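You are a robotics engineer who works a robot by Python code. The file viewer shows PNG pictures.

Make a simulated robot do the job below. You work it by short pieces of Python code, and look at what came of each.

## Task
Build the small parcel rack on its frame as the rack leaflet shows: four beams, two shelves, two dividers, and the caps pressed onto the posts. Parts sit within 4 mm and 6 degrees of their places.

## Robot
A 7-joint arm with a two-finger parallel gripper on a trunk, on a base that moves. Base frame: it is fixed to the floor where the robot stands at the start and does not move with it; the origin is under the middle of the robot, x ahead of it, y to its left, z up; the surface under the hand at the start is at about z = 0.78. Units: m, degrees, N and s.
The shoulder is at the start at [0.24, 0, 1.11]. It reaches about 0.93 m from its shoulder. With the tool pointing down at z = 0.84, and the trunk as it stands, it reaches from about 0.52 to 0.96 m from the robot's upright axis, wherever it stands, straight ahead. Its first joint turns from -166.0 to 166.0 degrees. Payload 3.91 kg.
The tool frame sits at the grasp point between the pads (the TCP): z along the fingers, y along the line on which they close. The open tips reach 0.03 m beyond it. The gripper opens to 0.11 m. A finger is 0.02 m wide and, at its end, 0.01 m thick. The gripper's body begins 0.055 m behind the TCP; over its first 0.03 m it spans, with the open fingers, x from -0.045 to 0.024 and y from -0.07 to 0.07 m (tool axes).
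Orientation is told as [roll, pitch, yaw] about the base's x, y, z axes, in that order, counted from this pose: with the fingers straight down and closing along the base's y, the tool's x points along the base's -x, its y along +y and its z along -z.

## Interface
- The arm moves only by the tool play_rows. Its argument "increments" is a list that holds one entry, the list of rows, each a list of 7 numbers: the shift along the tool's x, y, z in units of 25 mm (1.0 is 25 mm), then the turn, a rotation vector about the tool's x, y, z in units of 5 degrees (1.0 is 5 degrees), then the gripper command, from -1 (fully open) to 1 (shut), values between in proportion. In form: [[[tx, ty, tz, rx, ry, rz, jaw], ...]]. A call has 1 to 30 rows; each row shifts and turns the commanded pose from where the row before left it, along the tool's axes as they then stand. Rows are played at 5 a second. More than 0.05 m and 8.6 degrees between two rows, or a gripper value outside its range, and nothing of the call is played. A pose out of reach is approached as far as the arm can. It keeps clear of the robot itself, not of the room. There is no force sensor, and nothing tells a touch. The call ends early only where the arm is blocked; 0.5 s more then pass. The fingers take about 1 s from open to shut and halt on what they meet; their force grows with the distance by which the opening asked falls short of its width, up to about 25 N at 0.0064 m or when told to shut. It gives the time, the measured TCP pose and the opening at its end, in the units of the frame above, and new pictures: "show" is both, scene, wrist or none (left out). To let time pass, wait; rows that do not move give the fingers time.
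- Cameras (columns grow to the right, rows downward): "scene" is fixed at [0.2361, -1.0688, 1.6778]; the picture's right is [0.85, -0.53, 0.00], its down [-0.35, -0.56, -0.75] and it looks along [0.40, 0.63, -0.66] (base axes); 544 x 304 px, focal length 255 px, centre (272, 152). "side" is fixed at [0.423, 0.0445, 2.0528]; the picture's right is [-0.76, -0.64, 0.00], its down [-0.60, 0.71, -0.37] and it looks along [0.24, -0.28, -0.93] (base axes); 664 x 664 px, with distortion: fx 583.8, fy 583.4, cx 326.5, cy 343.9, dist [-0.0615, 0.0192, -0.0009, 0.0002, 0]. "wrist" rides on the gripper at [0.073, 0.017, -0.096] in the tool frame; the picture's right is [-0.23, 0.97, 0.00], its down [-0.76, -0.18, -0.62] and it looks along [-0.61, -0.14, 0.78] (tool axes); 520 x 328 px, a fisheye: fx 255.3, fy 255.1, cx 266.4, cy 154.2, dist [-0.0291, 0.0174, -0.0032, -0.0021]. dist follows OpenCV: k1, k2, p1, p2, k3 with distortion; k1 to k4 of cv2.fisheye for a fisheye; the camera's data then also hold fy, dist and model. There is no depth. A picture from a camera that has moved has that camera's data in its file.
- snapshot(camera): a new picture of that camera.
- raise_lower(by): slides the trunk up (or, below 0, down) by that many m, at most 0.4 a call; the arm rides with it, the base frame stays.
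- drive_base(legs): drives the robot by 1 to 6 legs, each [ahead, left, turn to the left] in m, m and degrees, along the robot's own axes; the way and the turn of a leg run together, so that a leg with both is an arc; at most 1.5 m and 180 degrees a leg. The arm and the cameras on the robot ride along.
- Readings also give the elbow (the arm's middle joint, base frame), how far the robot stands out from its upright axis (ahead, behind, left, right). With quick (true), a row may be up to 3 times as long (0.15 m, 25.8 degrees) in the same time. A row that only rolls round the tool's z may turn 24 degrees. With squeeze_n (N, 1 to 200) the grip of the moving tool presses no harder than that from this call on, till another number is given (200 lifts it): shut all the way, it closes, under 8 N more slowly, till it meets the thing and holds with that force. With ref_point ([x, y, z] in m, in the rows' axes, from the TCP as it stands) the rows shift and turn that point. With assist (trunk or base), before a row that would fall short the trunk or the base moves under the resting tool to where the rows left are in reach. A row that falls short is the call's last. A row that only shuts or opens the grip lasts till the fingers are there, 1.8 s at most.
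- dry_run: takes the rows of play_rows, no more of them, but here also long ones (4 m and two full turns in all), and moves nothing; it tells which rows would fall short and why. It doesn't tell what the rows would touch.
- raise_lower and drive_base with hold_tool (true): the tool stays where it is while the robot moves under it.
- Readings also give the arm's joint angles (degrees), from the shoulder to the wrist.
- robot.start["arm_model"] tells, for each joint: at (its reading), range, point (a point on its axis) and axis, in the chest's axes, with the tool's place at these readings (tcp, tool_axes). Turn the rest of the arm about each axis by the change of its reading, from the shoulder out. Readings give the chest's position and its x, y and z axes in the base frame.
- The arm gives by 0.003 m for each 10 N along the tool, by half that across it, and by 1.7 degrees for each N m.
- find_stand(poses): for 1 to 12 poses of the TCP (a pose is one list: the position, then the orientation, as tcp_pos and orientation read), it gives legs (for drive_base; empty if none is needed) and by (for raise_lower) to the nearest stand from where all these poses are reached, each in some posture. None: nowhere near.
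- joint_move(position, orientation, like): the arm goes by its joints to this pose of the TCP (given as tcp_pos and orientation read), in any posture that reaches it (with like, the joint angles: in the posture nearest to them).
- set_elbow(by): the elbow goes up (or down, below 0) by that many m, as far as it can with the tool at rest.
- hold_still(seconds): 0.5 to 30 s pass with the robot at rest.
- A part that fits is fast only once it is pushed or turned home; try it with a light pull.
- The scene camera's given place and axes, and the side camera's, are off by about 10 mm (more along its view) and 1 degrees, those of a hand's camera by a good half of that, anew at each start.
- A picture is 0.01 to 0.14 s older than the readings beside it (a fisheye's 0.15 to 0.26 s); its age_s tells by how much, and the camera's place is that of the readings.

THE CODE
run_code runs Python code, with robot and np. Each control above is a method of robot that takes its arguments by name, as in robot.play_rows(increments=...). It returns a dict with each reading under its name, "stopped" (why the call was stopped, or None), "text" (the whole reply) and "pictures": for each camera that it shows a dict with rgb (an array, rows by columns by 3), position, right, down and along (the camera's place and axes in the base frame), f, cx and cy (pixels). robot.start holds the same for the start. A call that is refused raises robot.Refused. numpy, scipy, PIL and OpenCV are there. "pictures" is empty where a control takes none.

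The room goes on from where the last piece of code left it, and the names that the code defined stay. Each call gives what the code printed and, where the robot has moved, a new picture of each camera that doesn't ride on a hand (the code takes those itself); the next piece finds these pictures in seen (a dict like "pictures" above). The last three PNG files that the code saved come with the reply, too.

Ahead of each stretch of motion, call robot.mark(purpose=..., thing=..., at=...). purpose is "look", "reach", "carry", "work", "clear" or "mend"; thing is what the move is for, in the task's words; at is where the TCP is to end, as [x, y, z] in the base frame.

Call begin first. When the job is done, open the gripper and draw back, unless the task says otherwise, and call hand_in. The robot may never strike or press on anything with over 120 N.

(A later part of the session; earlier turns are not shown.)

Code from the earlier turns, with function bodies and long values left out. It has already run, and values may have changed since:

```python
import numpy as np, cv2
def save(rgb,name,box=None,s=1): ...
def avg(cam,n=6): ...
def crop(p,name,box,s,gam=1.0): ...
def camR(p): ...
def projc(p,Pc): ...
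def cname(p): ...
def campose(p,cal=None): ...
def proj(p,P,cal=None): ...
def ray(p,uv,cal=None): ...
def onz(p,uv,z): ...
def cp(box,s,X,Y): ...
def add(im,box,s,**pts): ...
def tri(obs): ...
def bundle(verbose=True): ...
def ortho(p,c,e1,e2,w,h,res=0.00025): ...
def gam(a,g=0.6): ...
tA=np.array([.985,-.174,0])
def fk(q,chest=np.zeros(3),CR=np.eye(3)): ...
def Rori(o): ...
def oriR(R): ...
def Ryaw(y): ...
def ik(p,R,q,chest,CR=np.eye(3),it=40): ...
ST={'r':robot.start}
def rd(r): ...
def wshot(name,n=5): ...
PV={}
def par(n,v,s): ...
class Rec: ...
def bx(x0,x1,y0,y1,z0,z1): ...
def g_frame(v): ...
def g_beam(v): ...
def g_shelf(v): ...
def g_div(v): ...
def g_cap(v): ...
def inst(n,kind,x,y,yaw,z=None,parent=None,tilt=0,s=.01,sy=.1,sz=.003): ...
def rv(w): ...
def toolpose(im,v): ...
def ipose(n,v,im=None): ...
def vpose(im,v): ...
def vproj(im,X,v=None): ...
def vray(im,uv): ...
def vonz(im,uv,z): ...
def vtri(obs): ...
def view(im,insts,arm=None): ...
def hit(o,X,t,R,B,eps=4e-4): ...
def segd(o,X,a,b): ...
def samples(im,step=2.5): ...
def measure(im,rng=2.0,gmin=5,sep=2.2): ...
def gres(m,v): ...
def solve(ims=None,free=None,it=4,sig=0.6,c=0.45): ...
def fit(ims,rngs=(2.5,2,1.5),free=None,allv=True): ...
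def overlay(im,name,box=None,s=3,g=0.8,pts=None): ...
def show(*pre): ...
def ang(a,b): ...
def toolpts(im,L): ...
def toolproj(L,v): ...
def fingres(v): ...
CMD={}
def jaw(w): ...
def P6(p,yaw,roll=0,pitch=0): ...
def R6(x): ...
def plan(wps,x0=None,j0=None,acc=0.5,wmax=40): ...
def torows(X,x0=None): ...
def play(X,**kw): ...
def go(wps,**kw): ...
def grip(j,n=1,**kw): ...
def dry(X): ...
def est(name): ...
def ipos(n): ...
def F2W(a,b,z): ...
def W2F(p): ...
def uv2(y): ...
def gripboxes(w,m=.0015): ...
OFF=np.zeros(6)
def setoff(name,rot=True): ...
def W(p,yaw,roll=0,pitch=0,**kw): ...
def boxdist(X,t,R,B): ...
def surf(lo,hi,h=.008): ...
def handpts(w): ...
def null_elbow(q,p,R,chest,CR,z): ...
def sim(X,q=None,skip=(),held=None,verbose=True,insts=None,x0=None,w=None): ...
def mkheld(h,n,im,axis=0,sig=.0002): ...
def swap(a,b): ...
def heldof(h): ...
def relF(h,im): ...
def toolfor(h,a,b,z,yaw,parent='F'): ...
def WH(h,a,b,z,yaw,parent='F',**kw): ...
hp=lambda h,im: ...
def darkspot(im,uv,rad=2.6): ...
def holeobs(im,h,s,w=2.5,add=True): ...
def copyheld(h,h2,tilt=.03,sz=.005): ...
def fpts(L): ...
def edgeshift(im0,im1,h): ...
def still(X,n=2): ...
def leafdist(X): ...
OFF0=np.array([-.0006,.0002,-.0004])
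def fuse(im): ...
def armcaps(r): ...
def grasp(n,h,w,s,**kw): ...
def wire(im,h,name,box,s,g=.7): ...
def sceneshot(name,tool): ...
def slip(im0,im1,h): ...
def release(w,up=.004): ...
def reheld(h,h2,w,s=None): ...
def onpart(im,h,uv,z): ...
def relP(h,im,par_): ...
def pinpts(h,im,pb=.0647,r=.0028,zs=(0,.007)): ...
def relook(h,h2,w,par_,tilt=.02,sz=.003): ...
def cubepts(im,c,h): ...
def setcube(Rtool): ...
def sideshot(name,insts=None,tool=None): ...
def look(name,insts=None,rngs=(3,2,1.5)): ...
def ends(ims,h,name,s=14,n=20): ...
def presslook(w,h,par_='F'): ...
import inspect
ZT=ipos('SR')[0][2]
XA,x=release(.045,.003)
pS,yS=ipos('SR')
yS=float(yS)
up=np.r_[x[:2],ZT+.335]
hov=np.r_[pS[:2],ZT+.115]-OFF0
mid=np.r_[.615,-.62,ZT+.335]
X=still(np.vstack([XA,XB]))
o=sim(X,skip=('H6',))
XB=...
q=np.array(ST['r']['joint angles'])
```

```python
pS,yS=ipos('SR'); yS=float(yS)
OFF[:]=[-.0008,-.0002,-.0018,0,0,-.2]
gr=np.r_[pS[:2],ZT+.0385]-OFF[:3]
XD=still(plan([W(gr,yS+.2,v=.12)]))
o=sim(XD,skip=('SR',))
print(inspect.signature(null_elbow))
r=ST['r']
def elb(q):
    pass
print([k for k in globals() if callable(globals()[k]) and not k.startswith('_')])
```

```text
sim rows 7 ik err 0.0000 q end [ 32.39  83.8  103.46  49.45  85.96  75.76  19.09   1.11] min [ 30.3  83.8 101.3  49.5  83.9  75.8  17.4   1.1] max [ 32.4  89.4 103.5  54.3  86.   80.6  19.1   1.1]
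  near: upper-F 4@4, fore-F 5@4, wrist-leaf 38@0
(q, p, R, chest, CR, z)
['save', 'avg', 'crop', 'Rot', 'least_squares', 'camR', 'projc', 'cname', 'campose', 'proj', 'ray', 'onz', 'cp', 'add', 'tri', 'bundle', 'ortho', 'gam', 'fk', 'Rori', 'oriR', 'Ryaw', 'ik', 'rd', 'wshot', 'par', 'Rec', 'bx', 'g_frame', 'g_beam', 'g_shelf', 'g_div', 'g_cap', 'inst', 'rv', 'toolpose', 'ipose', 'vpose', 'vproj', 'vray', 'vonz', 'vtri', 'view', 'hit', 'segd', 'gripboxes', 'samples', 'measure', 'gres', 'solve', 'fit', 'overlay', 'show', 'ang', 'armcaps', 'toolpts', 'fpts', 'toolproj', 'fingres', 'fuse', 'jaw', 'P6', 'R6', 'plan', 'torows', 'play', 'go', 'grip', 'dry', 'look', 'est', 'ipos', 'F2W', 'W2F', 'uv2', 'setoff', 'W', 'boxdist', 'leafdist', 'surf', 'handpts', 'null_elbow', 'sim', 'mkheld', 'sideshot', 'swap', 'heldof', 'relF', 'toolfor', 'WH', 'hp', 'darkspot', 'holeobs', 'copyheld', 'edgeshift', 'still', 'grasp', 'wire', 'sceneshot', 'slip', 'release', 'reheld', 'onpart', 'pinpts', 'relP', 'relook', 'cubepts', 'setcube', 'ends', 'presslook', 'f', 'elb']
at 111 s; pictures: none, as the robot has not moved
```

```python
r=ST['r']; q=np.array(r['joint angles'],float)
chest=np.array(r['chest position']); CR=np.array(r['chest axes']).T
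pc=np.array(r['tcp_pos']); Rc=Rori(r['orientation'])
for z in (1.21,1.24,1.26):
    try:
        q2=null_elbow(q,pc,Rc,chest,CR,z); print(z,np.round(q2,1))
        sim(XD,q=q2,skip=('SR',))
    except Exception as e: print(z,'err',e)
```

```text
1.21 [ 35.  101.3 125.6  54.6  58.3  69.3  21.7]
sim rows 7 ik err 0.0000 q end [ 37.24  93.89 127.91  49.46  60.24  65.06  22.53   1.16] min [ 35.3  93.9 126.   49.5  58.5  65.1  21.5   1.2] max [ 37.2 100.7 127.9  54.4  60.2  69.   22.5   1.2]
  near: wrist-leaf 38@0
1.24 [ 41.1 107.4 143.7  54.6  39.3  62.9  27.8]
sim rows 7 ik err 0.0000 q end [ 42.91  99.21 145.47  49.47  40.72  59.08  28.1    1.19] min [ 41.4  99.2 144.   49.5  39.5  59.1  27.5   1.2] max [ 42.9 106.7 145.5  54.4  40.7  62.6  28.1   1.2]
  near: wrist-leaf 38@0
1.26 [ 42.  107.9 145.9  54.6  37.   62.3  28.7]
sim rows 7 ik err 0.0000 q end [ 43.47  99.58 147.    49.47  38.97  58.65  28.7    1.19] min [ 42.2  99.6 146.1  49.5  37.2  58.7  28.4   1.2] max [ 43.5 107.3 147.   54.4  39.   62.   28.7   1.2]
  near: wrist-leaf 38@0
at 111 s; pictures: none, as the robot has not moved
```

```python
robot.mark(purpose='reach',thing='upper shelf',at=[float(v) for v in np.r_[pS[:2],ZT+.0385]])
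r=robot.set_elbow(by=.065); rd(r); ST['r']=r
o=sim(XD,skip=('SR',))
```

```text
t 112.2 tcp [0.6741, -0.7777, 0.8927] ori [0.0, 0.1, 77.8] w 0.0455 | q [35.8, 101.8, 128.1, 54.5, 56.1, 68.0, 22.4] elbow [0.5854, -0.4457, 1.2142] chest [0.2138, -0.2132, 1.1613] stopped: None
sim rows 7 ik err 0.0000 q end [ 37.98  94.38 130.26  49.29  57.87  63.99  23.11   1.17] min [ 36.   94.4 128.4  49.3  56.2  64.   22.1   1.2] max [ 38.  101.3 130.3  54.3  57.9  67.8  23.1   1.2]
  near: wrist-leaf 38@0
at 112 s; pictures: scene, side
```

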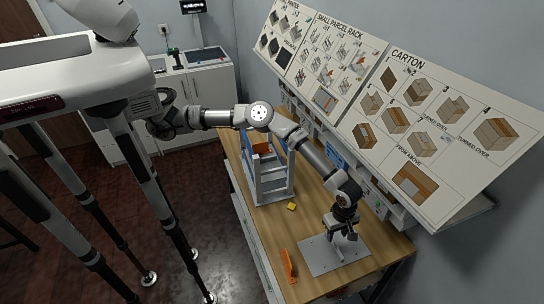

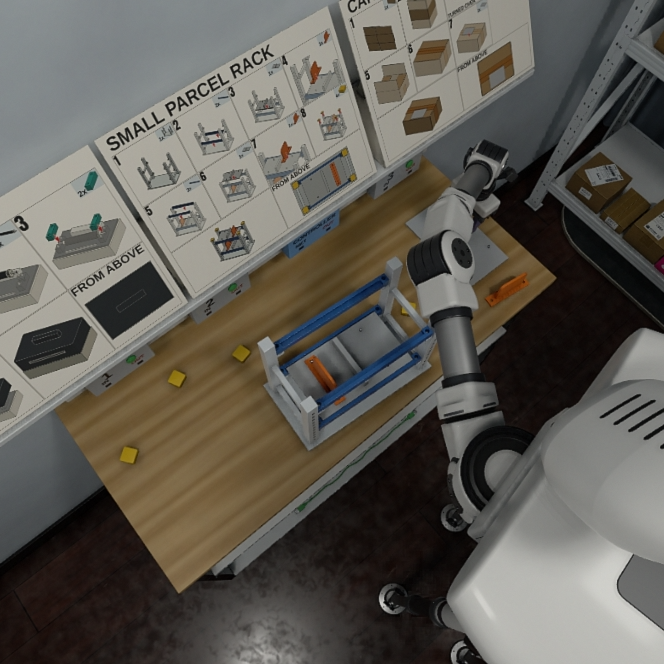

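```python
OFF[:]=[-.0008,0,-.0028,0,0,-.3]
gr=np.r_[pS[:2],ZT+.0385]-OFF[:3]
XD=still(plan([dict(x=np.r_[gr,0,-.1,yS+.3],v=.12)]))
r=play(XD)
look('W42'); est('W42'); overlay('W42','a.png')
t,R=toolpose(PV,'W42') if False else (None,None)
print(pS,yS,ZT+.0385)
```

```text
t 113.7 tcp [0.6763, -0.7763, 0.82] ori [0.0, 0.1, 78.3] w 0.0455 | q [36.6, 94.1, 126.6, 50.2, 61.4, 65.7, 22.2] elbow [0.5856, -0.4527, 1.1577] chest [0.213, -0.2132, 1.1525] stopped: None
  rows 7 read-cmd mm [ 0.7  1.9 -0.9] deg [-0.2   0.04 -0.25]
fit (402, np.float64(0.1576198436509343))
W42 tool [ 0.6743 -0.7771  0.8206] [ 0.02  0.11 78.34]  minus cmd [-1.3  1.1 -0.2] [-0.2   0.06 -0.21]
[ 0.6748 -0.7782  0.7796] 78.24874195110267 0.8180797236403554
at 114 s; pictures: scene, side, a.png
```

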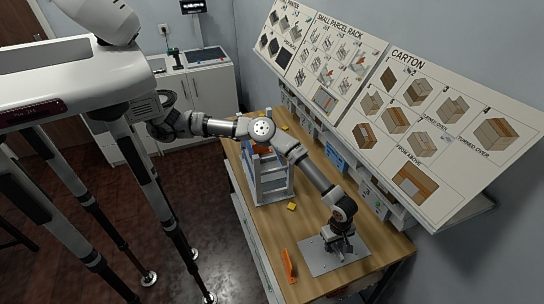

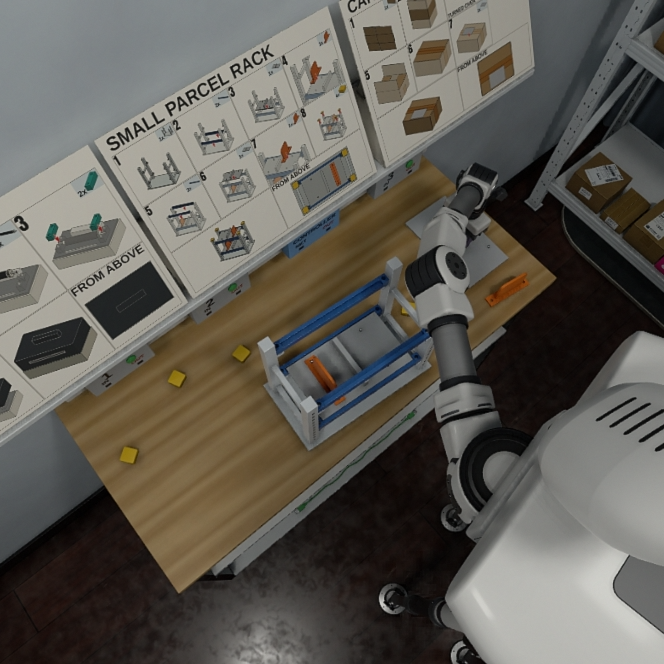

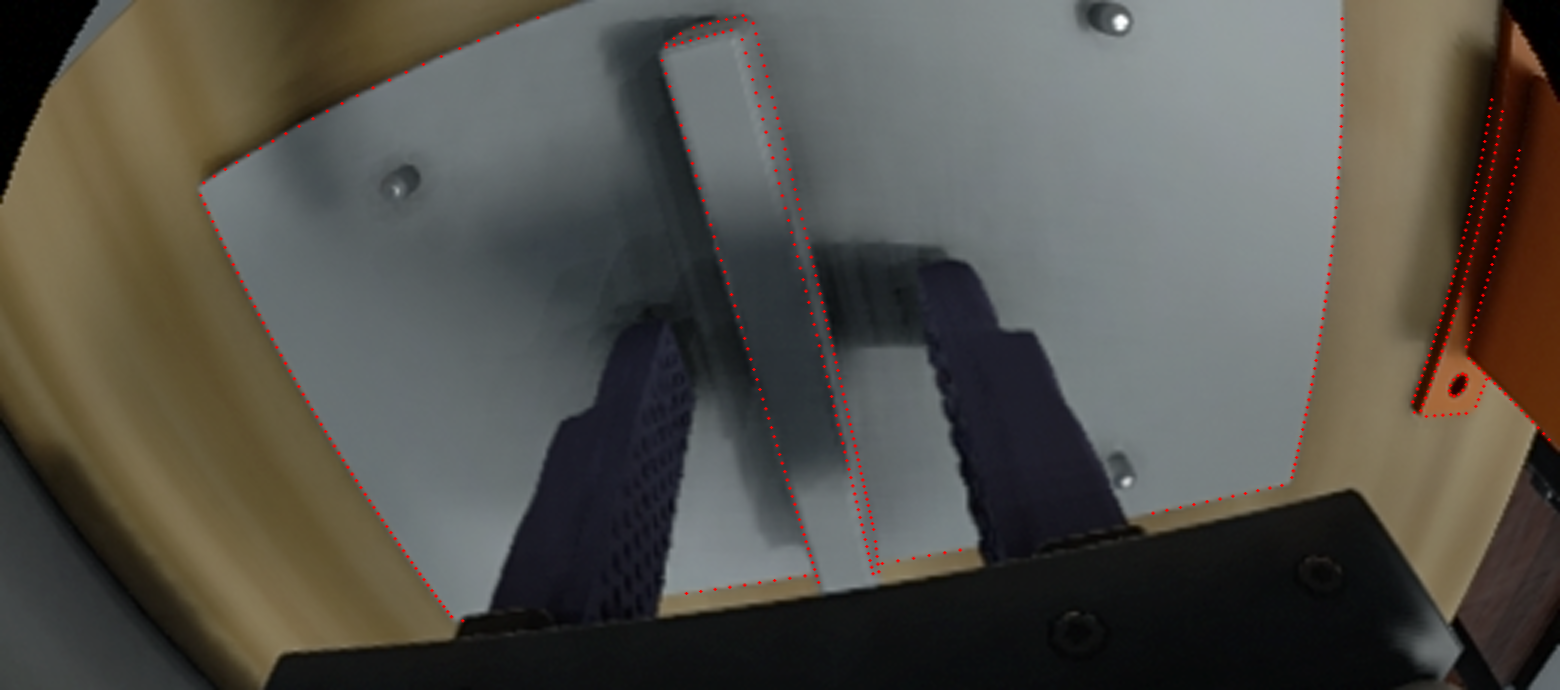

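```python
r=grasp('SR','H7','W43','S32')
overlay('W43','a.png')
OFF[:]=[*OFF0,0,0,0]
FY=float(ipos('F')[1]); print(FY)
x=CMD['x'].copy()
tgt=toolfor('H7',.0003,0,.229+.012,0)-OFF
hi=toolfor('H7',.0003,0,.31,0)-OFF
wps=[W(np.r_[x[:2],x[2]+.085],x[5],v=.12,r=.04),
     W(np.r_[.60,-.715,ZT+.28],45,v=.22,r=.06),
     W(np.r_[.605,-.60,hi[2]+.005],12,v=.22,r=.05),
     dict(x=hi,v=.22,r=.025),dict(x=tgt,v=.08)]
XC=still(plan(wps)); print(len(XC),np.linalg.norm(np.diff(XC[:,:3],axis=0),axis=1).max(),np.abs(np.diff(XC[:,5])).max())
print(XC.round(3))
sim(XC,held=heldof('H7'))
```

```text
t 114.9 tcp [0.6762, -0.7763, 0.82] ori [0.0, 0.1, 78.3] w 0.0115 | q [36.6, 94.1, 126.6, 50.2, 61.4, 65.7, 22.2] elbow [0.5856, -0.4527, 1.1577] chest [0.213, -0.2132, 1.1525] stopped: None
  rows 1 read-cmd mm [ 0.6  1.9 -0.9] deg [-0.2   0.04 -0.25]
fit (97, np.float64(0.15131616165087236))
fit (44728, np.float64(0.13027914279828218))
H7.x=-1.41(0.15) H7.y=-0.24(0.10) H7.yaw=-0.06(0.05) H7.z=-40.58(0.59) H7.rx=0.10(0.03) H7.ry=-0.08(0.06)
W43 tool [ 0.6754 -0.777   0.8203] [-0.03  0.12 78.32]  minus cmd [-0.2  1.1 -0.6] [-0.22  0.01 -0.23]
-14.939502253381754
25 0.04341506570713235 7.893648310387725
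[[  0.676  -0.778   0.831   0.     -0.089  78.549   1.   ]
 [  0.676  -0.778   0.854   0.     -0.061  78.549   1.   ]
 [  0.676  -0.778   0.878   0.     -0.034  78.381   1.   ]
 [  0.671  -0.774   0.908   0.     -0.01   76.37    1.   ]
 [  0.658  -0.763   0.943   0.      0.     70.538   1.   ]
 [  0.64   -0.748   0.979   0.      0.     62.645   1.   ]
 [  0.623  -0.734   1.015   0.      0.     54.768   1.   ]
 [  0.61   -0.716   1.047   0.      0.     46.9     1.   ]
 [  0.603  -0.693   1.072   0.      0.     39.006   1.   ]
 [  0.603  -0.667   1.092   0.      0.     31.113   1.   ]
 [  0.604  -0.639   1.11    0.      0.     23.219   1.   ]
 [  0.606  -0.607   1.127  -0.002   0.002  15.343   1.   ]
 [  0.612  -0.565   1.135  -0.013   0.011   8.828   1.   ]
 [  0.62   -0.523   1.135  -0.027   0.023   4.592   1.   ]
 [  0.628  -0.48    1.134  -0.043   0.036   0.509   1.   ]
 [  0.636  -0.437   1.133  -0.058   0.049  -3.575   1.   ]
 [  0.644  -0.395   1.132  -0.073   0.062  -7.659   1.   ]
 [  0.652  -0.352   1.131  -0.088   0.075 -11.74    1.   ]
 [  0.658  -0.323   1.12   -0.098   0.084 -14.578   1.   ]
 [  0.658  -0.319   1.103  -0.099   0.085 -14.877   1.   ]
 [  0.658  -0.319   1.087  -0.099   0.085 -14.877   1.   ]
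 [  0.658  -0.319   1.071  -0.099   0.085 -14.877   1.   ]
 [  0.658  -0.319   1.062  -0.099   0.085 -14.877   1.   ]
 [  0.658  -0.319   1.062  -0.099   0.085 -14.877   1.   ]
 [  0.658  -0.319   1.062  -0.099   0.085 -14.877   1.   ]]
sim rows 25 ik err 0.0000 q end [-46.83  91.89  71.43 128.15  76.66 103.23 111.28   1.18] min [-46.8  91.9  64.6  50.8  58.7  66.4  21.1   1.2] max [ 36.4 110.5 126.4 128.1  76.7 106.7 111.3   1.3]
  near: held-UB 7@22, held-UF 8@22, held-F 19@20, wrist-leaf 34@3, fore-leaf 40@3
at 115 s; pictures: scene, side, a.png
```

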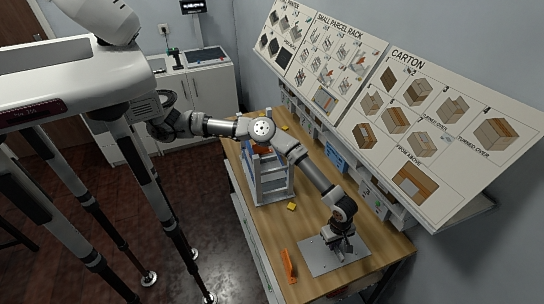

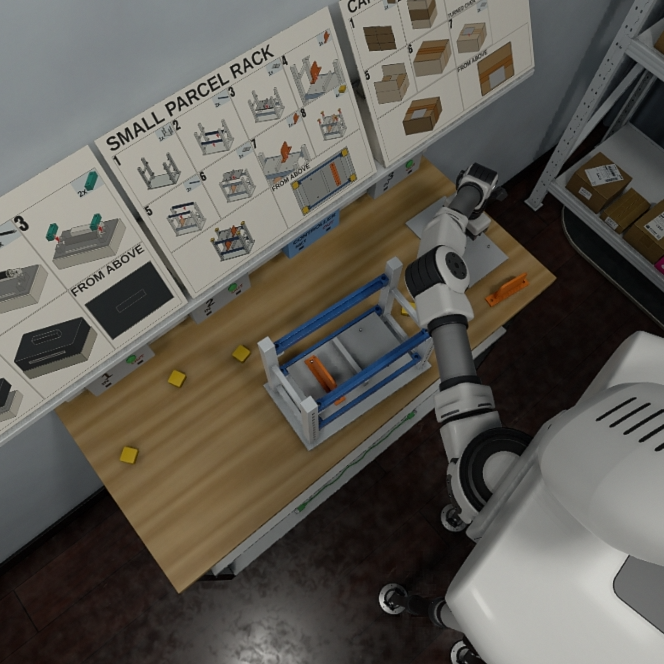

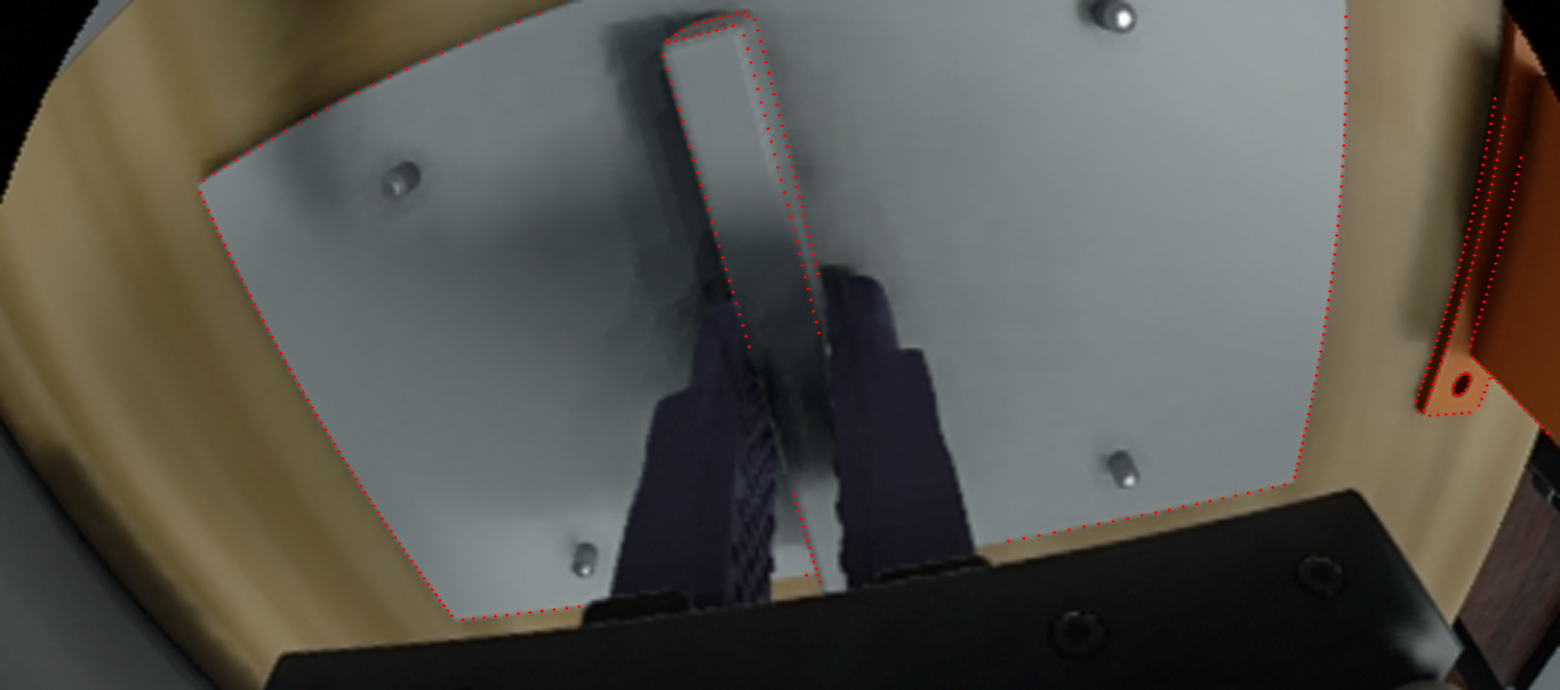

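```python
robot.mark(purpose='carry',thing='upper shelf',at=[float(v) for v in toolfor('H7',.0003,0,.229,0)[:3]])
r=play(XC)
reheld('H7','H8','W44','S33')
overlay('W44','a.png'); overlay('S33','b.png',(230,230,480,480),5)
show('UF.','UB.','F.')
```

```text
t 120.0 tcp [0.6595, -0.3202, 1.0607] ori [0.0, -0.1, -14.9] w 0.0114 | q [-48.9, 99.8, 76.3, 128.3, 73.9, 94.5, 113.3] elbow [0.5756, 0.0306, 1.2282] chest [0.2144, -0.2123, 1.1581] stopped: None
  rows 25 read-cmd mm [ 1.2 -0.8 -0.9] deg [ 0.05 -0.2  -0.02]
fit (306, np.float64(0.26142397729795885))
fit (508, np.float64(0.1463019423333778))
H7.x=-1.41(0.15) H7.y=-0.24(0.10) H7.yaw=-0.06(0.05) H7.z=-40.58(0.59) H7.rx=0.10(0.03) H7.ry=-0.08(0.06)
H8.x=-1.69(0.07) H8.y=-0.17(0.04) H8.yaw=-0.04(0.05) H8.z=-40.46(0.07) H8.rx=0.10(0.03) H8.ry=-0.10(0.09)
fit (45749, np.float64(0.13033419387734438))
W44 tool [ 0.6592 -0.3207  1.0613] [  0.08   0.05 -14.9 ]  minus cmd [ 0.9 -1.3 -0.3] [ 0.17 -0.08 -0.02]
H8 in frame: centre [  1.93  -0.89 241.23] yaw,pitch,roll [-0.   -0.05  0.18]
UF.x=-70.37(0.11) UF.y=0.20(0.34) UF.yaw=-89.92(0.06) UF.z=212.94(0.48) UF.rx=0.18(0.16) UF.ry=0.02(0.15)
UB.x=71.08(0.12) UB.y=0.69(0.19) UB.yaw=90.04(0.06) UB.z=213.12(0.20) UB.rx=-0.38(0.15) UB.ry=-0.03(0.08)
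F.x=655.86(0.13) F.y=-319.02(0.13) F.yaw=-14.94(0.02)
at 120 s; pictures: scene, side, a.png, b.png
```

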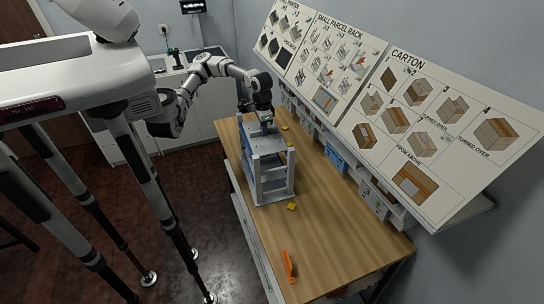

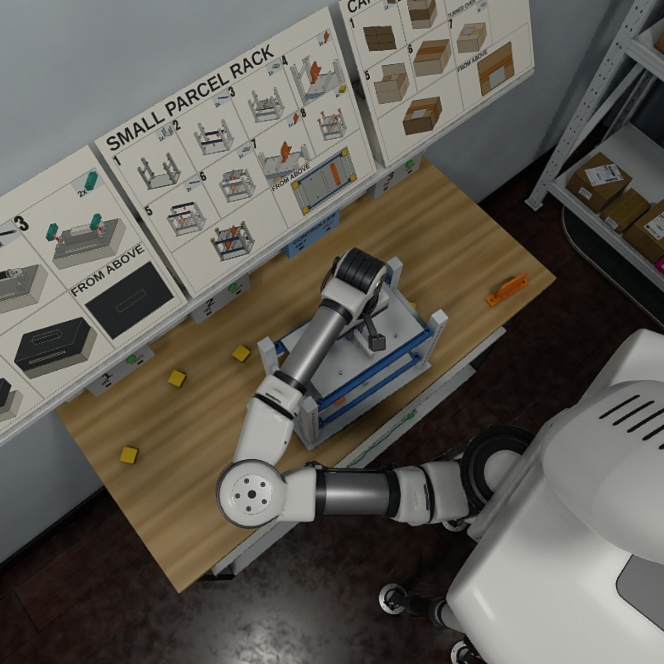

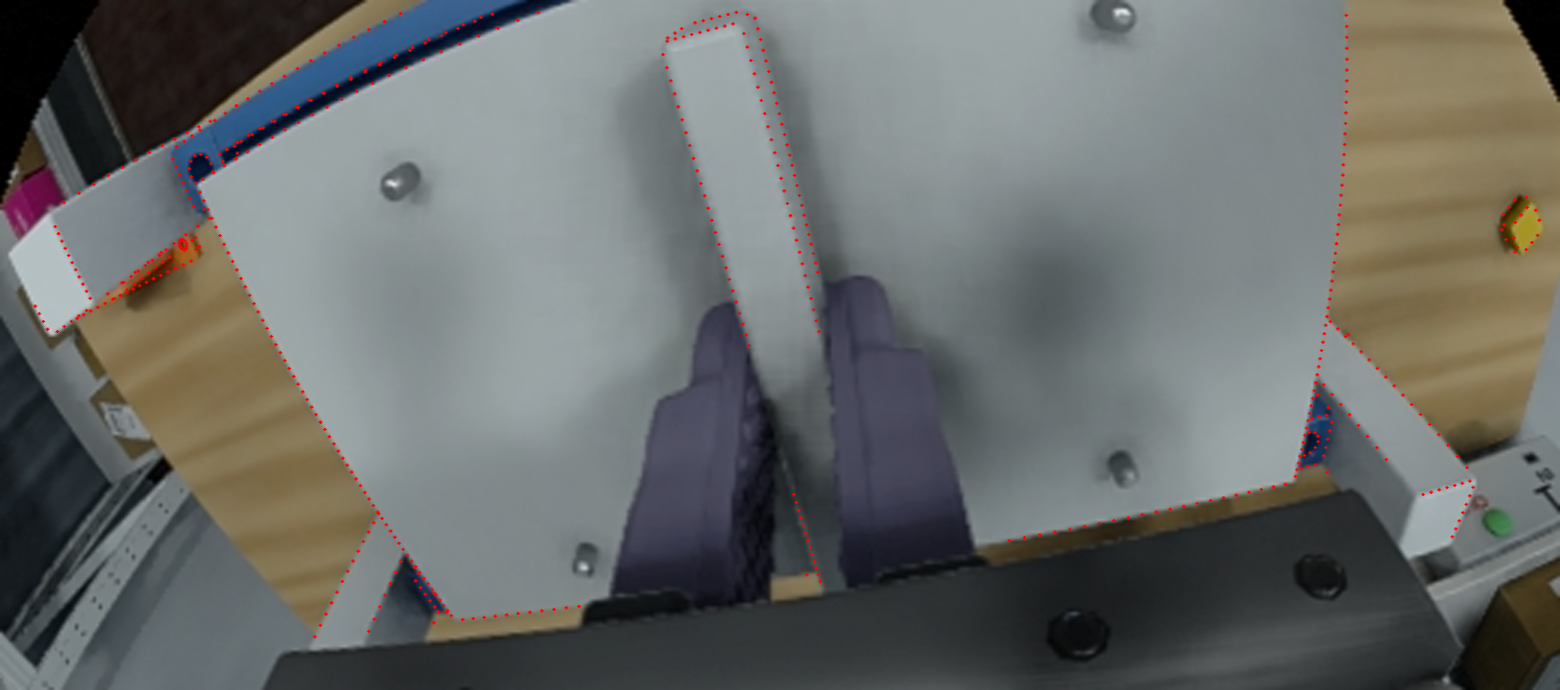

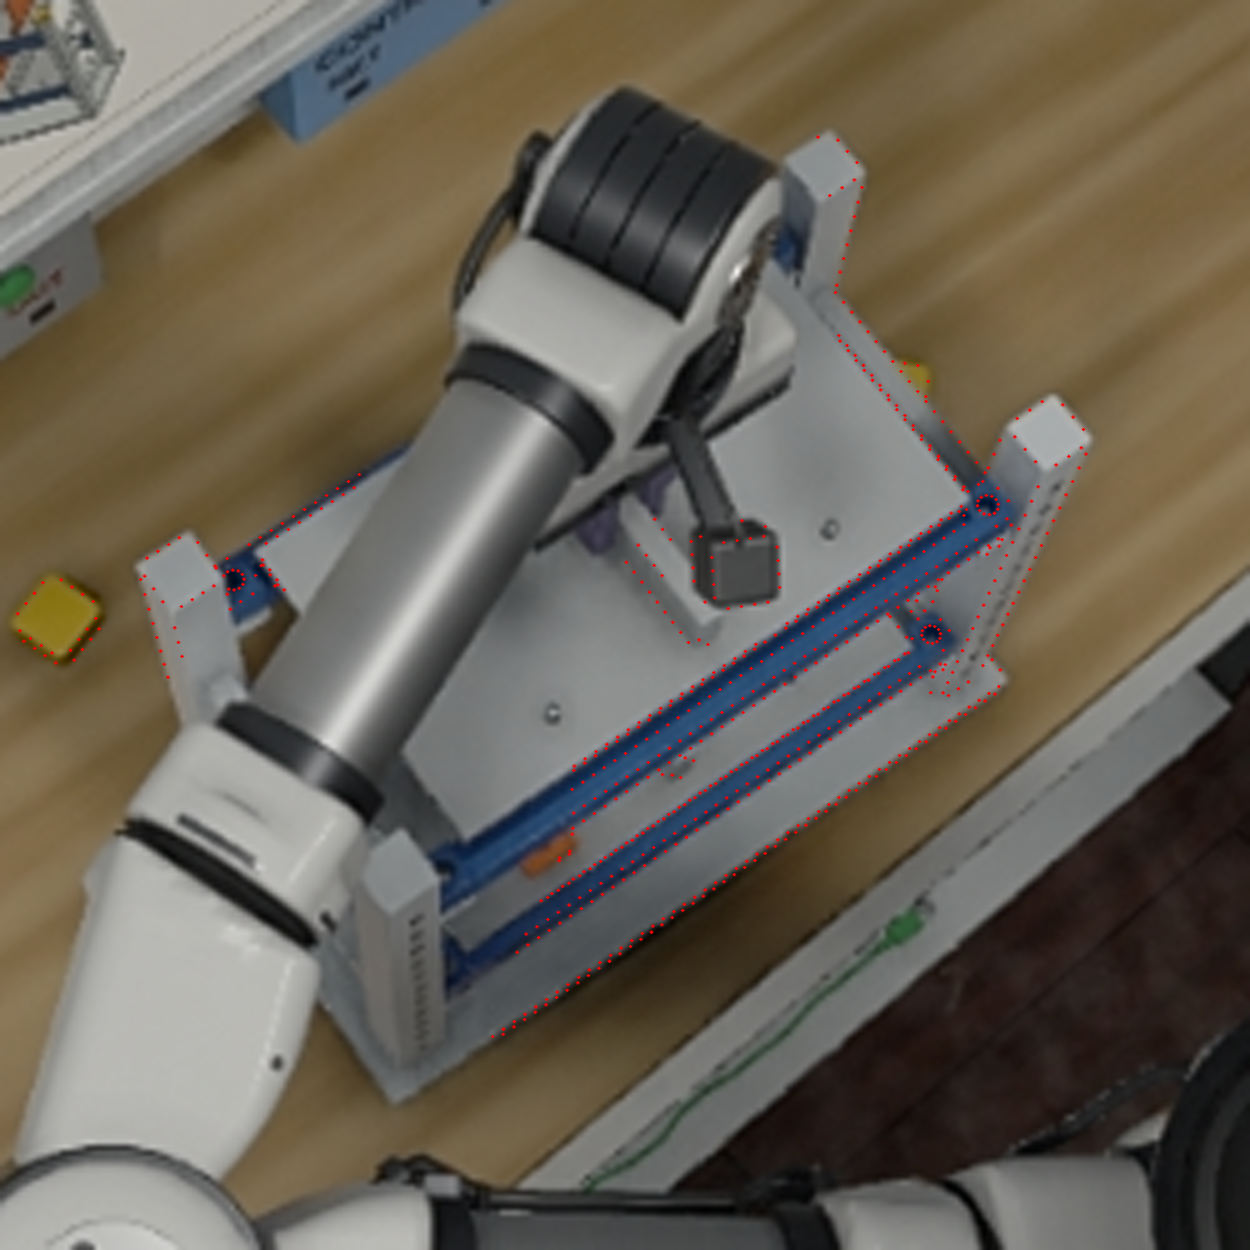

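```python
x=CMD['x'].copy()
t0,R0=ipose('F',PV)
d=R0@np.array([-.0014,.0009,0])
x1=x.copy(); x1[:3]+=d; x1[2]-=.003
x2=x1.copy(); x2[2]=x[2]-(.2412-.229)-.002
X=still(plan([dict(x=x1,v=.02,r=.001),dict(x=x2,v=.02)])); print(X.round(4))
r=play(X)
relook('H8','H9','W45','F'); overlay('W45','a.png')
```

```text
[[  0.6572  -0.3183   1.0585  -0.0995   0.0848 -14.8775   1.    ]
 [  0.6571  -0.3182   1.0547  -0.0995   0.0848 -14.8775   1.    ]
 [  0.6571  -0.3182   1.0509  -0.0995   0.0848 -14.8775   1.    ]
 [  0.6571  -0.3182   1.0474  -0.0995   0.0848 -14.8775   1.    ]
 [  0.6571  -0.3182   1.0474  -0.0995   0.0848 -14.8775   1.    ]
 [  0.6571  -0.3182   1.0474  -0.0995   0.0848 -14.8775   1.    ]]
t 121.3 tcp [0.6565, -0.3195, 1.0487] ori [-0.1, -0.1, -14.9] w 0.0114 | q [-49.3, 98.9, 77.8, 129.2, 75.3, 93.6, 113.2] elbow [0.574, 0.0311, 1.2224] chest [0.2139, -0.2123, 1.1583] stopped: None
  rows 6 read-cmd mm [-0.6 -1.3  1.3] deg [-0.05 -0.18 -0.02]
fit (351, np.float64(0.21245746223234077))
fit (507, np.float64(0.14856631654737468))
H8.x=-1.66(0.15) H8.y=-0.17(0.09) H8.yaw=-0.04(0.05) H8.z=-40.47(0.58) H8.rx=0.09(0.04) H8.ry=-0.10(0.09)
H9.x=-1.68(0.07) H9.y=-0.17(0.05) H9.yaw=-0.01(0.06) H9.z=-40.48(0.08) H9.rx=0.09(0.04) H9.ry=-0.09(0.10)
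W45 tool [ 0.6574 -0.3196  1.0493] [ -0.03   0.04 -14.91]  minus cmd [ 0.2 -1.4  1.9] [ 0.05 -0.06 -0.03]
H9 in F : centre [ -0.11  -0.38 229.17] yaw,pitch,roll [ 0.02 -0.05  0.06]
at 121 s; pictures: scene, side, a.png
```

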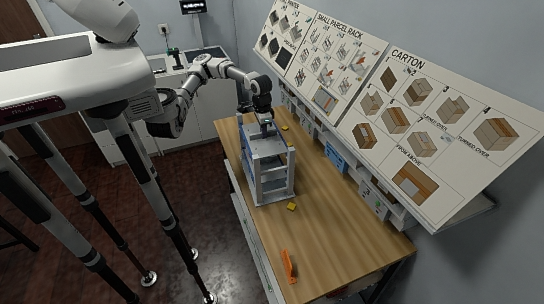

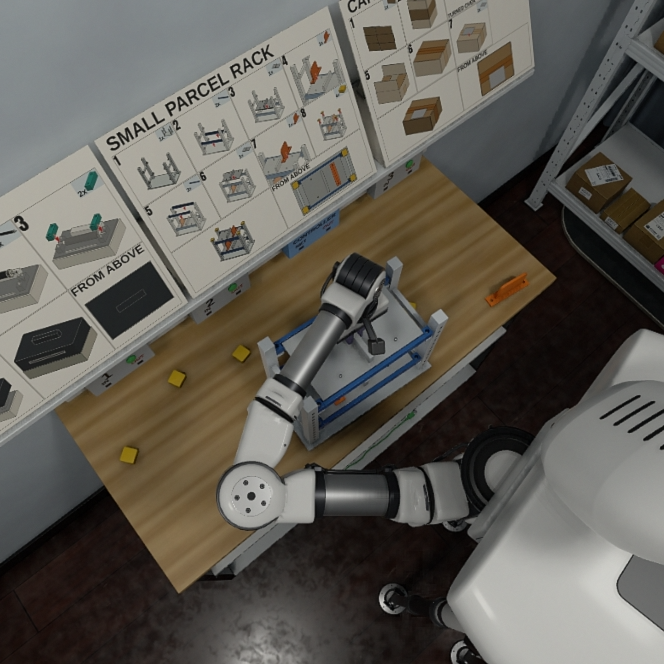

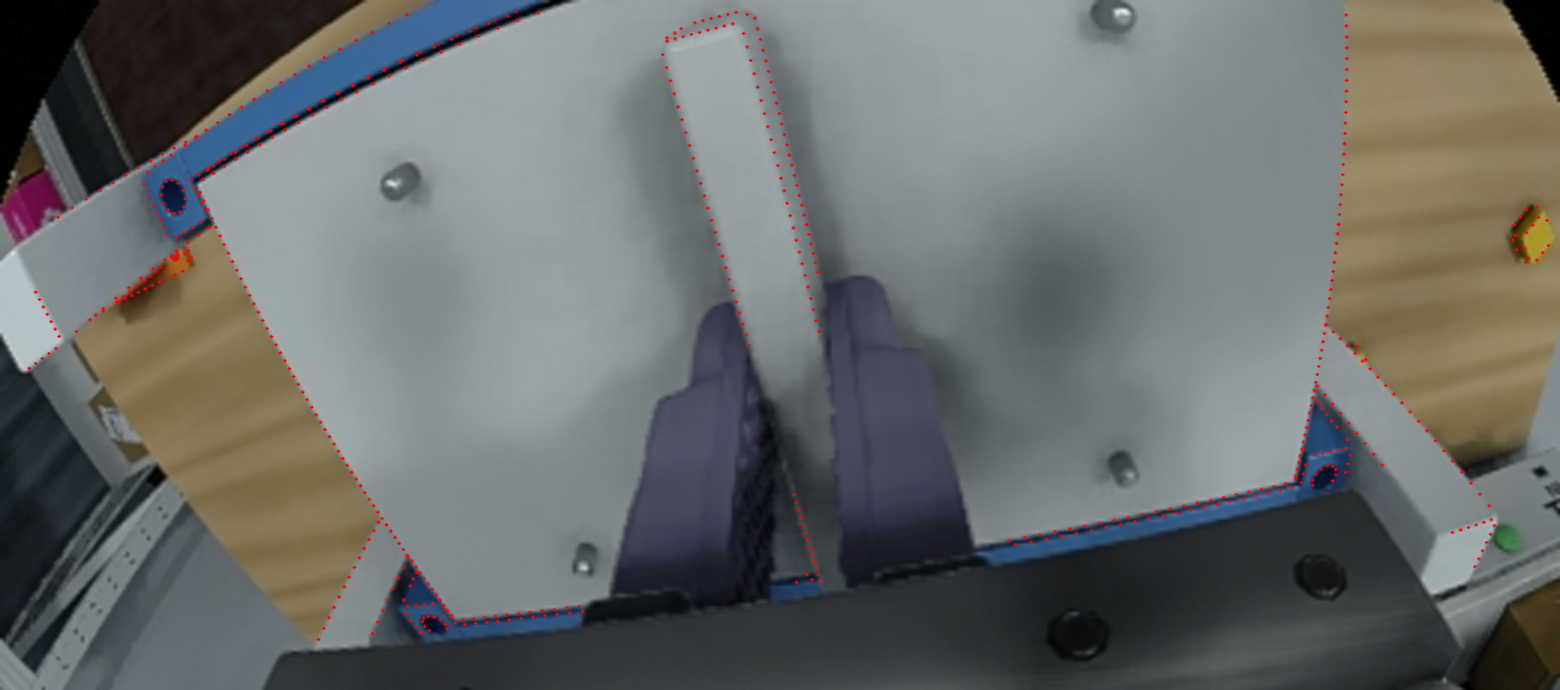

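```python
inst('US','shelf',-.0001,-.0004,0,z=.2291,parent='F',tilt=.004,s=.0012,sy=.006,sz=.0015); swap('H9','US')
OFF[:]=[*OFF0,0,0,0]
XA,x=release(.04,.002)
pD,yD=ipos('D2'); yD=float(yD); print(pD,yD)
up=np.r_[x[:2],ZT+.335]
hov=np.r_[pD[:2],ZT+.125]-np.array([-.0005,0,-.002])
XB=plan([W(up,x[5],v=.2,r=.025),W(np.r_[.55,-.60,ZT+.33],45,v=.24,r=.06),W(np.r_[hov[:2],ZT+.21],yD,v=.24,r=.05),W(hov,yD,v=.2)],x0=x,j0=jaw(.04))
X=still(np.vstack([XA,XB])); print(len(X),np.linalg.norm(np.diff(X[:,:3],axis=0),axis=1).max(),np.abs(np.diff(X[:,5])).max()); print(X.round(3))
o=sim(X)
XD=plan([W(np.r_[hov[:2],ZT+.068],yD,v=.1)],x0=X[-1,:6],j0=X[-1,6])
o2=sim(np.vstack([X,XD]))
```

```text
[ 0.4953 -0.7423  0.7796] 71.14713071954573
21 0.04713566379390366 7.856219994120529
[[  0.657  -0.318   1.049  -0.099   0.085 -14.877   1.   ]
 [  0.657  -0.318   1.049  -0.099   0.085 -14.877   0.273]
 [  0.657  -0.318   1.059  -0.085   0.072 -14.877   0.273]
 [  0.657  -0.318   1.088  -0.041   0.035 -14.877   0.273]
 [  0.649  -0.341   1.115  -0.      0.    -10.175   0.273]
 [  0.635  -0.377   1.114   0.      0.     -2.319   0.273]
 [  0.621  -0.414   1.113   0.      0.      5.537   0.273]
 [  0.607  -0.451   1.113   0.      0.     13.394   0.273]
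 [  0.593  -0.488   1.112   0.      0.     21.25    0.273]
 [  0.579  -0.525   1.111   0.      0.     29.106   0.273]
 [  0.565  -0.562   1.11    0.      0.     36.95    0.273]
 [  0.55   -0.601   1.1     0.      0.     44.752   0.273]
 [  0.536  -0.639   1.077   0.      0.     52.116   0.273]
 [  0.523  -0.674   1.048   0.      0.     58.494   0.273]
 [  0.509  -0.708   1.019   0.      0.     64.839   0.273]
 [  0.499  -0.735   0.985   0.      0.     69.683   0.273]
 [  0.496  -0.742   0.946   0.      0.     71.147   0.273]
 [  0.496  -0.742   0.917   0.      0.     71.147   0.273]
 [  0.496  -0.742   0.907   0.      0.     71.147   0.273]
 [  0.496  -0.742   0.907   0.      0.     71.147   0.273]
 [  0.496  -0.742   0.907   0.      0.     71.147   0.273]]
sim rows 21 ik err 0.0000 q end [ 27.68  97.92 105.08  89.36  81.62  75.15  -6.44   1.2 ] min [-49.5  97.9  70.2  89.4  64.   75.2  -6.4   1.2] max [ 27.7 110.5 105.1 129.4  81.6  96.8 113.7   1.3]
  near: fing-US -4@0, fing-F 32@8, fing-D2 36@18
sim rows 25 ik err 0.0000 q end [ 29.04  93.23 109.17  87.34  85.65  71.04  -6.65   1.17] min [-49.5  93.2  70.2  87.3  64.   71.   -6.7   1.2] max [ 29.  110.5 109.2 129.4  85.7  96.8 113.7   1.3]
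  near: fing-US -4@0, fing-D2 17@23, fing-F 32@8
at 121 s; pictures: none, as the robot has not moved
```

```python
robot.mark(purpose='clear',thing='upper shelf',at=[float(v) for v in up])
r=play(X[:2])
robot.mark(purpose='reach',thing='upper divider',at=[float(v) for v in np.r_[pD[:2],ZT+.066]])
r=play(X[2:])
look('W46'); sideshot('S34',tool='W46'); fit(['W46','S34'],(2.5,2,1.5)); est('W46'); show('US.','D2.','F.')
overlay('W46','a.png'); overlay('S34','b.png',(230,230,480,480),5)
```

```text
t 122.4 tcp [0.6551, -0.3178, 1.0488] ori [-0.1, 0.0, -14.9] w 0.0393 | q [-49.5, 98.8, 77.8, 129.4, 75.4, 93.7, 113.3] elbow [0.5739, 0.031, 1.2208] chest [0.2142, -0.2122, 1.1581] stopped: None
  rows 2 read-cmd mm [-2.   0.4 -0.6] deg [-0.02 -0.08 -0.02]
t 126.3 tcp [0.4967, -0.7396, 0.9043] ori [-0.1, -0.1, 71.2] w 0.0393 | q [27.0, 95.9, 103.7, 89.5, 83.8, 76.5, -6.7] elbow [0.6141, -0.4092, 1.19] chest [0.2125, -0.2124, 1.1608] stopped: None
  rows 19 read-cmd mm [ 0.3  2.9 -2.7] deg [ 0.06 -0.13  0.05]
fit (240, np.float64(0.2573531573968233))
fit (47083, np.float64(0.13097580877179152))
W46 tool [ 0.4963 -0.7409  0.9053] [-0.03 -0.09 71.21]  minus cmd [-0.1  1.6 -1.7] [ 0.08 -0.06  0.06]
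US.x=-0.28(0.76) US.y=0.64(0.37) US.yaw=0.13(0.20) US.z=229.07(1.27) US.rx=-0.01(0.23) US.ry=0.01(0.23)
D2.x=495.29(0.21) D2.y=-742.34(0.22) D2.yaw=71.18(0.07)
F.x=655.86(0.13) F.y=-319.03(0.13) F.yaw=-14.94(0.02)
at 126 s; pictures: scene, side, a.png, b.png
```

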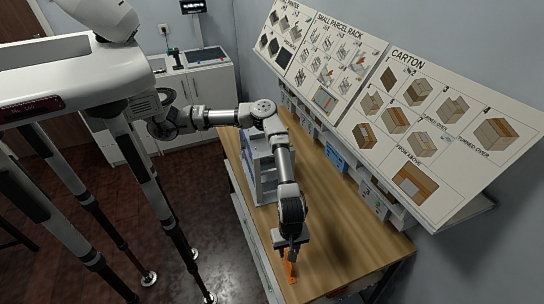

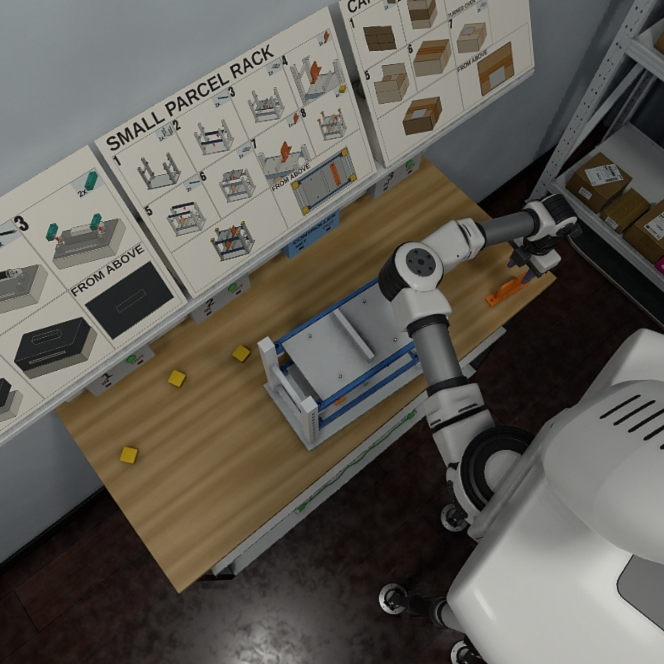

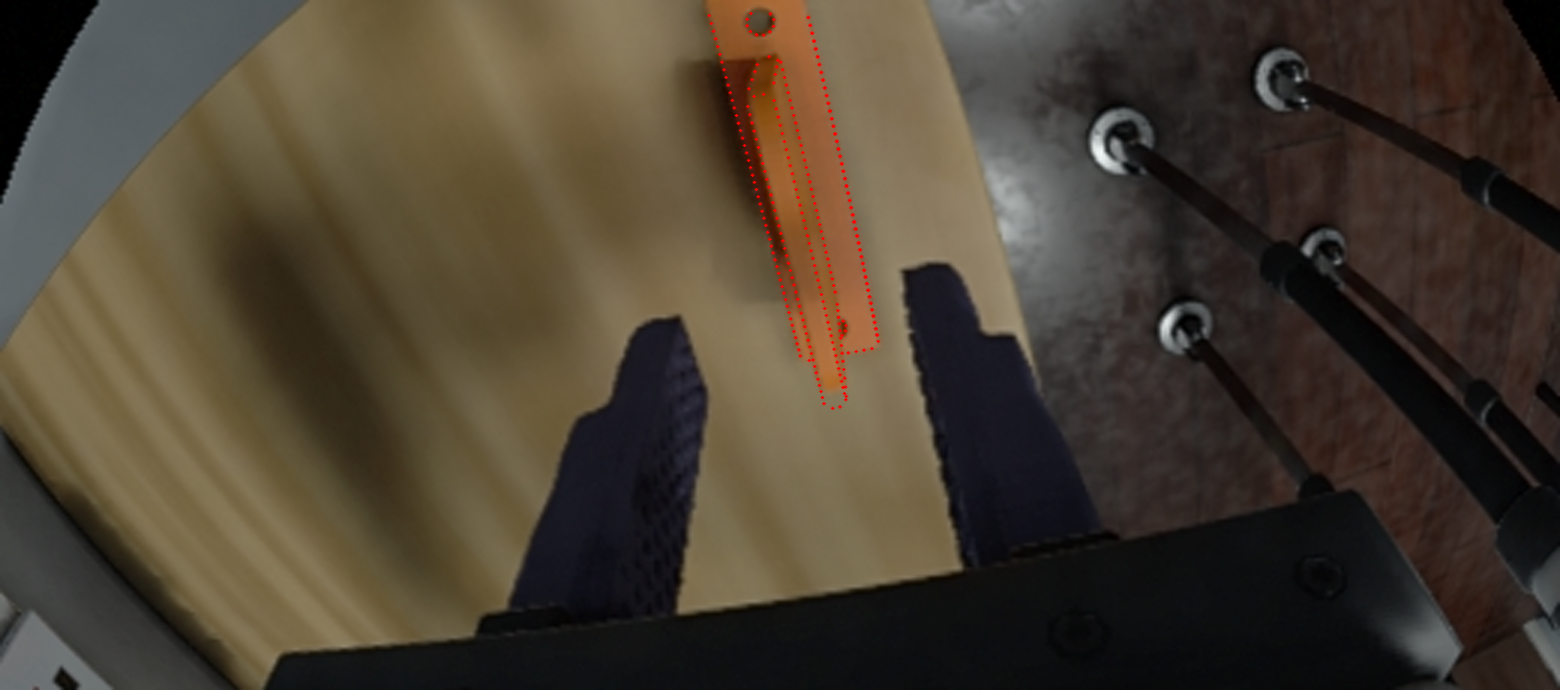

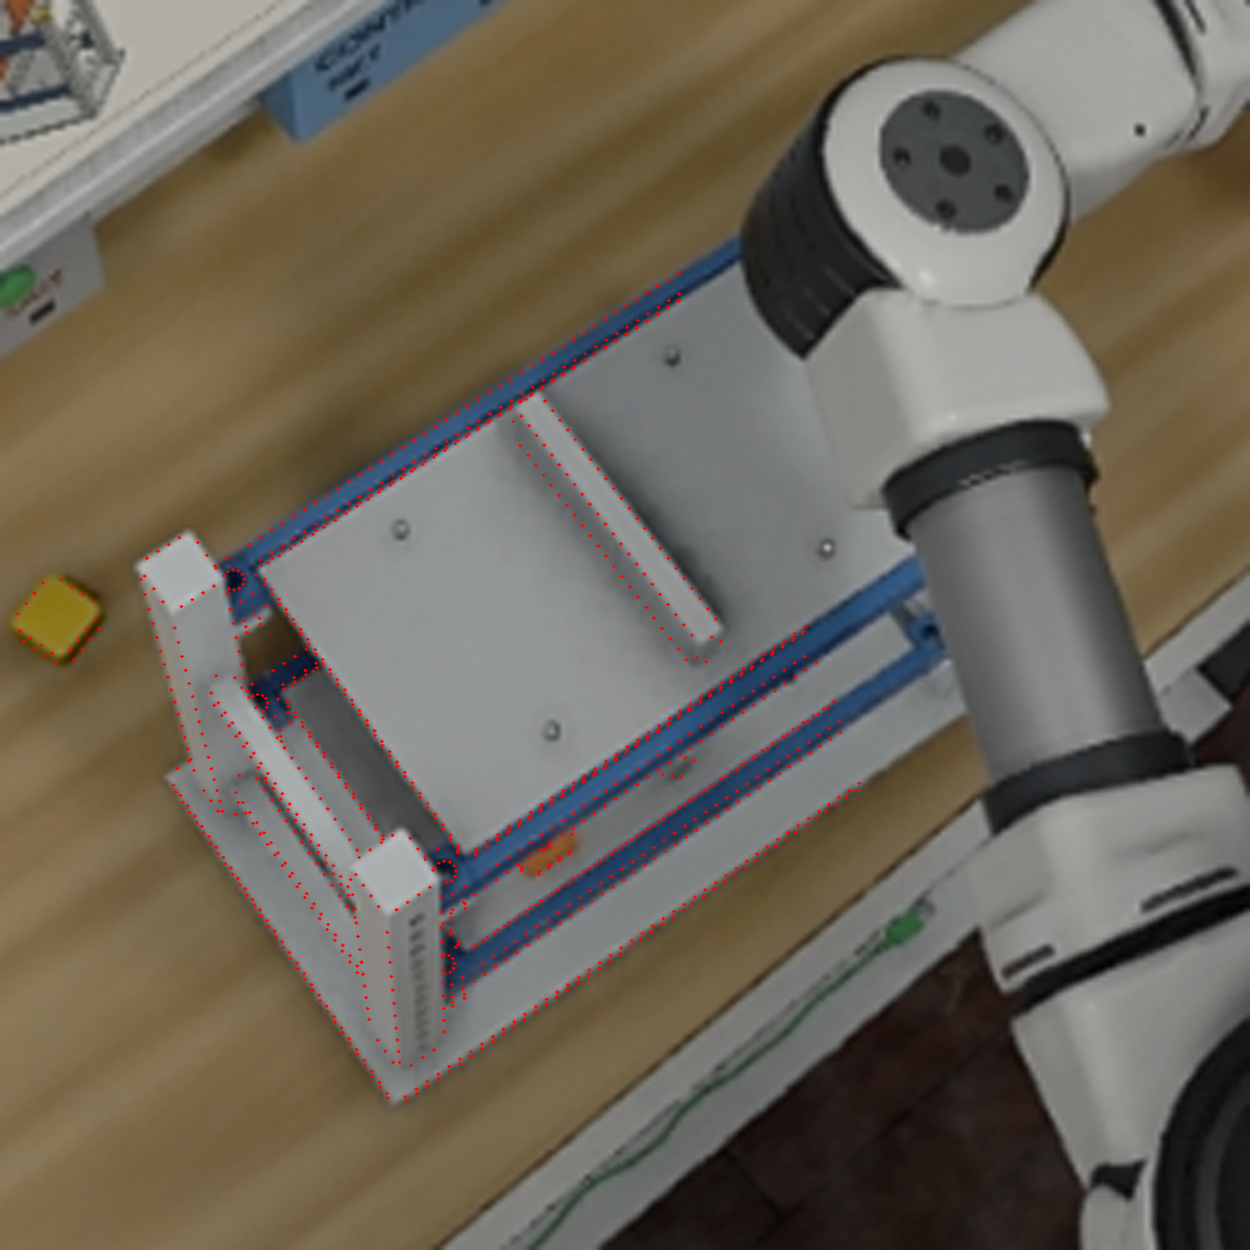

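```python
x=CMD['x'].copy(); x[:2]+=[-.0008,-.001]; x[2]=ZT+.066+.0012
XD=still(plan([dict(x=x,v=.1)]))
o=sim(XD)
```

```text
sim rows 6 ik err 0.0000 q end [ 28.7   91.29 107.59  86.9   87.67  72.51  -6.58   1.16] min [ 27.4  91.3 104.2  86.9  84.3  72.5  -6.6   1.2] max [ 28.7  95.3 107.6  88.9  87.7  76.   -6.6   1.2]
  near: fing-D2 17@2
at 126 s; pictures: none, as the robot has not moved
```

```python
r=play(XD)
look('W47'); overlay('W47','a.png'); est('W47'); print(ipos('D2'))
```

```text
t 127.6 tcp [0.4955, -0.7434, 0.8425] ori [-0.1, -0.1, 71.2] w 0.0393 | q [28.9, 91.1, 107.7, 86.8, 87.8, 72.4, -6.7] elbow [0.6121, -0.4174, 1.1551] chest [0.2125, -0.2123, 1.1609] stopped: None
  rows 6 read-cmd mm [-0.1  0.1 -4.3] deg [ 0.06 -0.13  0.05]
fit (326, np.float64(0.2753731857303623))
W47 tool [ 0.4944 -0.7438  0.8448] [-0.07 -0.05 71.16]  minus cmd [-1.1 -0.3 -2. ] [ 0.02 -0.08  0.01]
(array([ 0.4953, -0.7423,  0.7796]), np.float64(71.17798253965815))
at 128 s; pictures: scene, side, a.png
```

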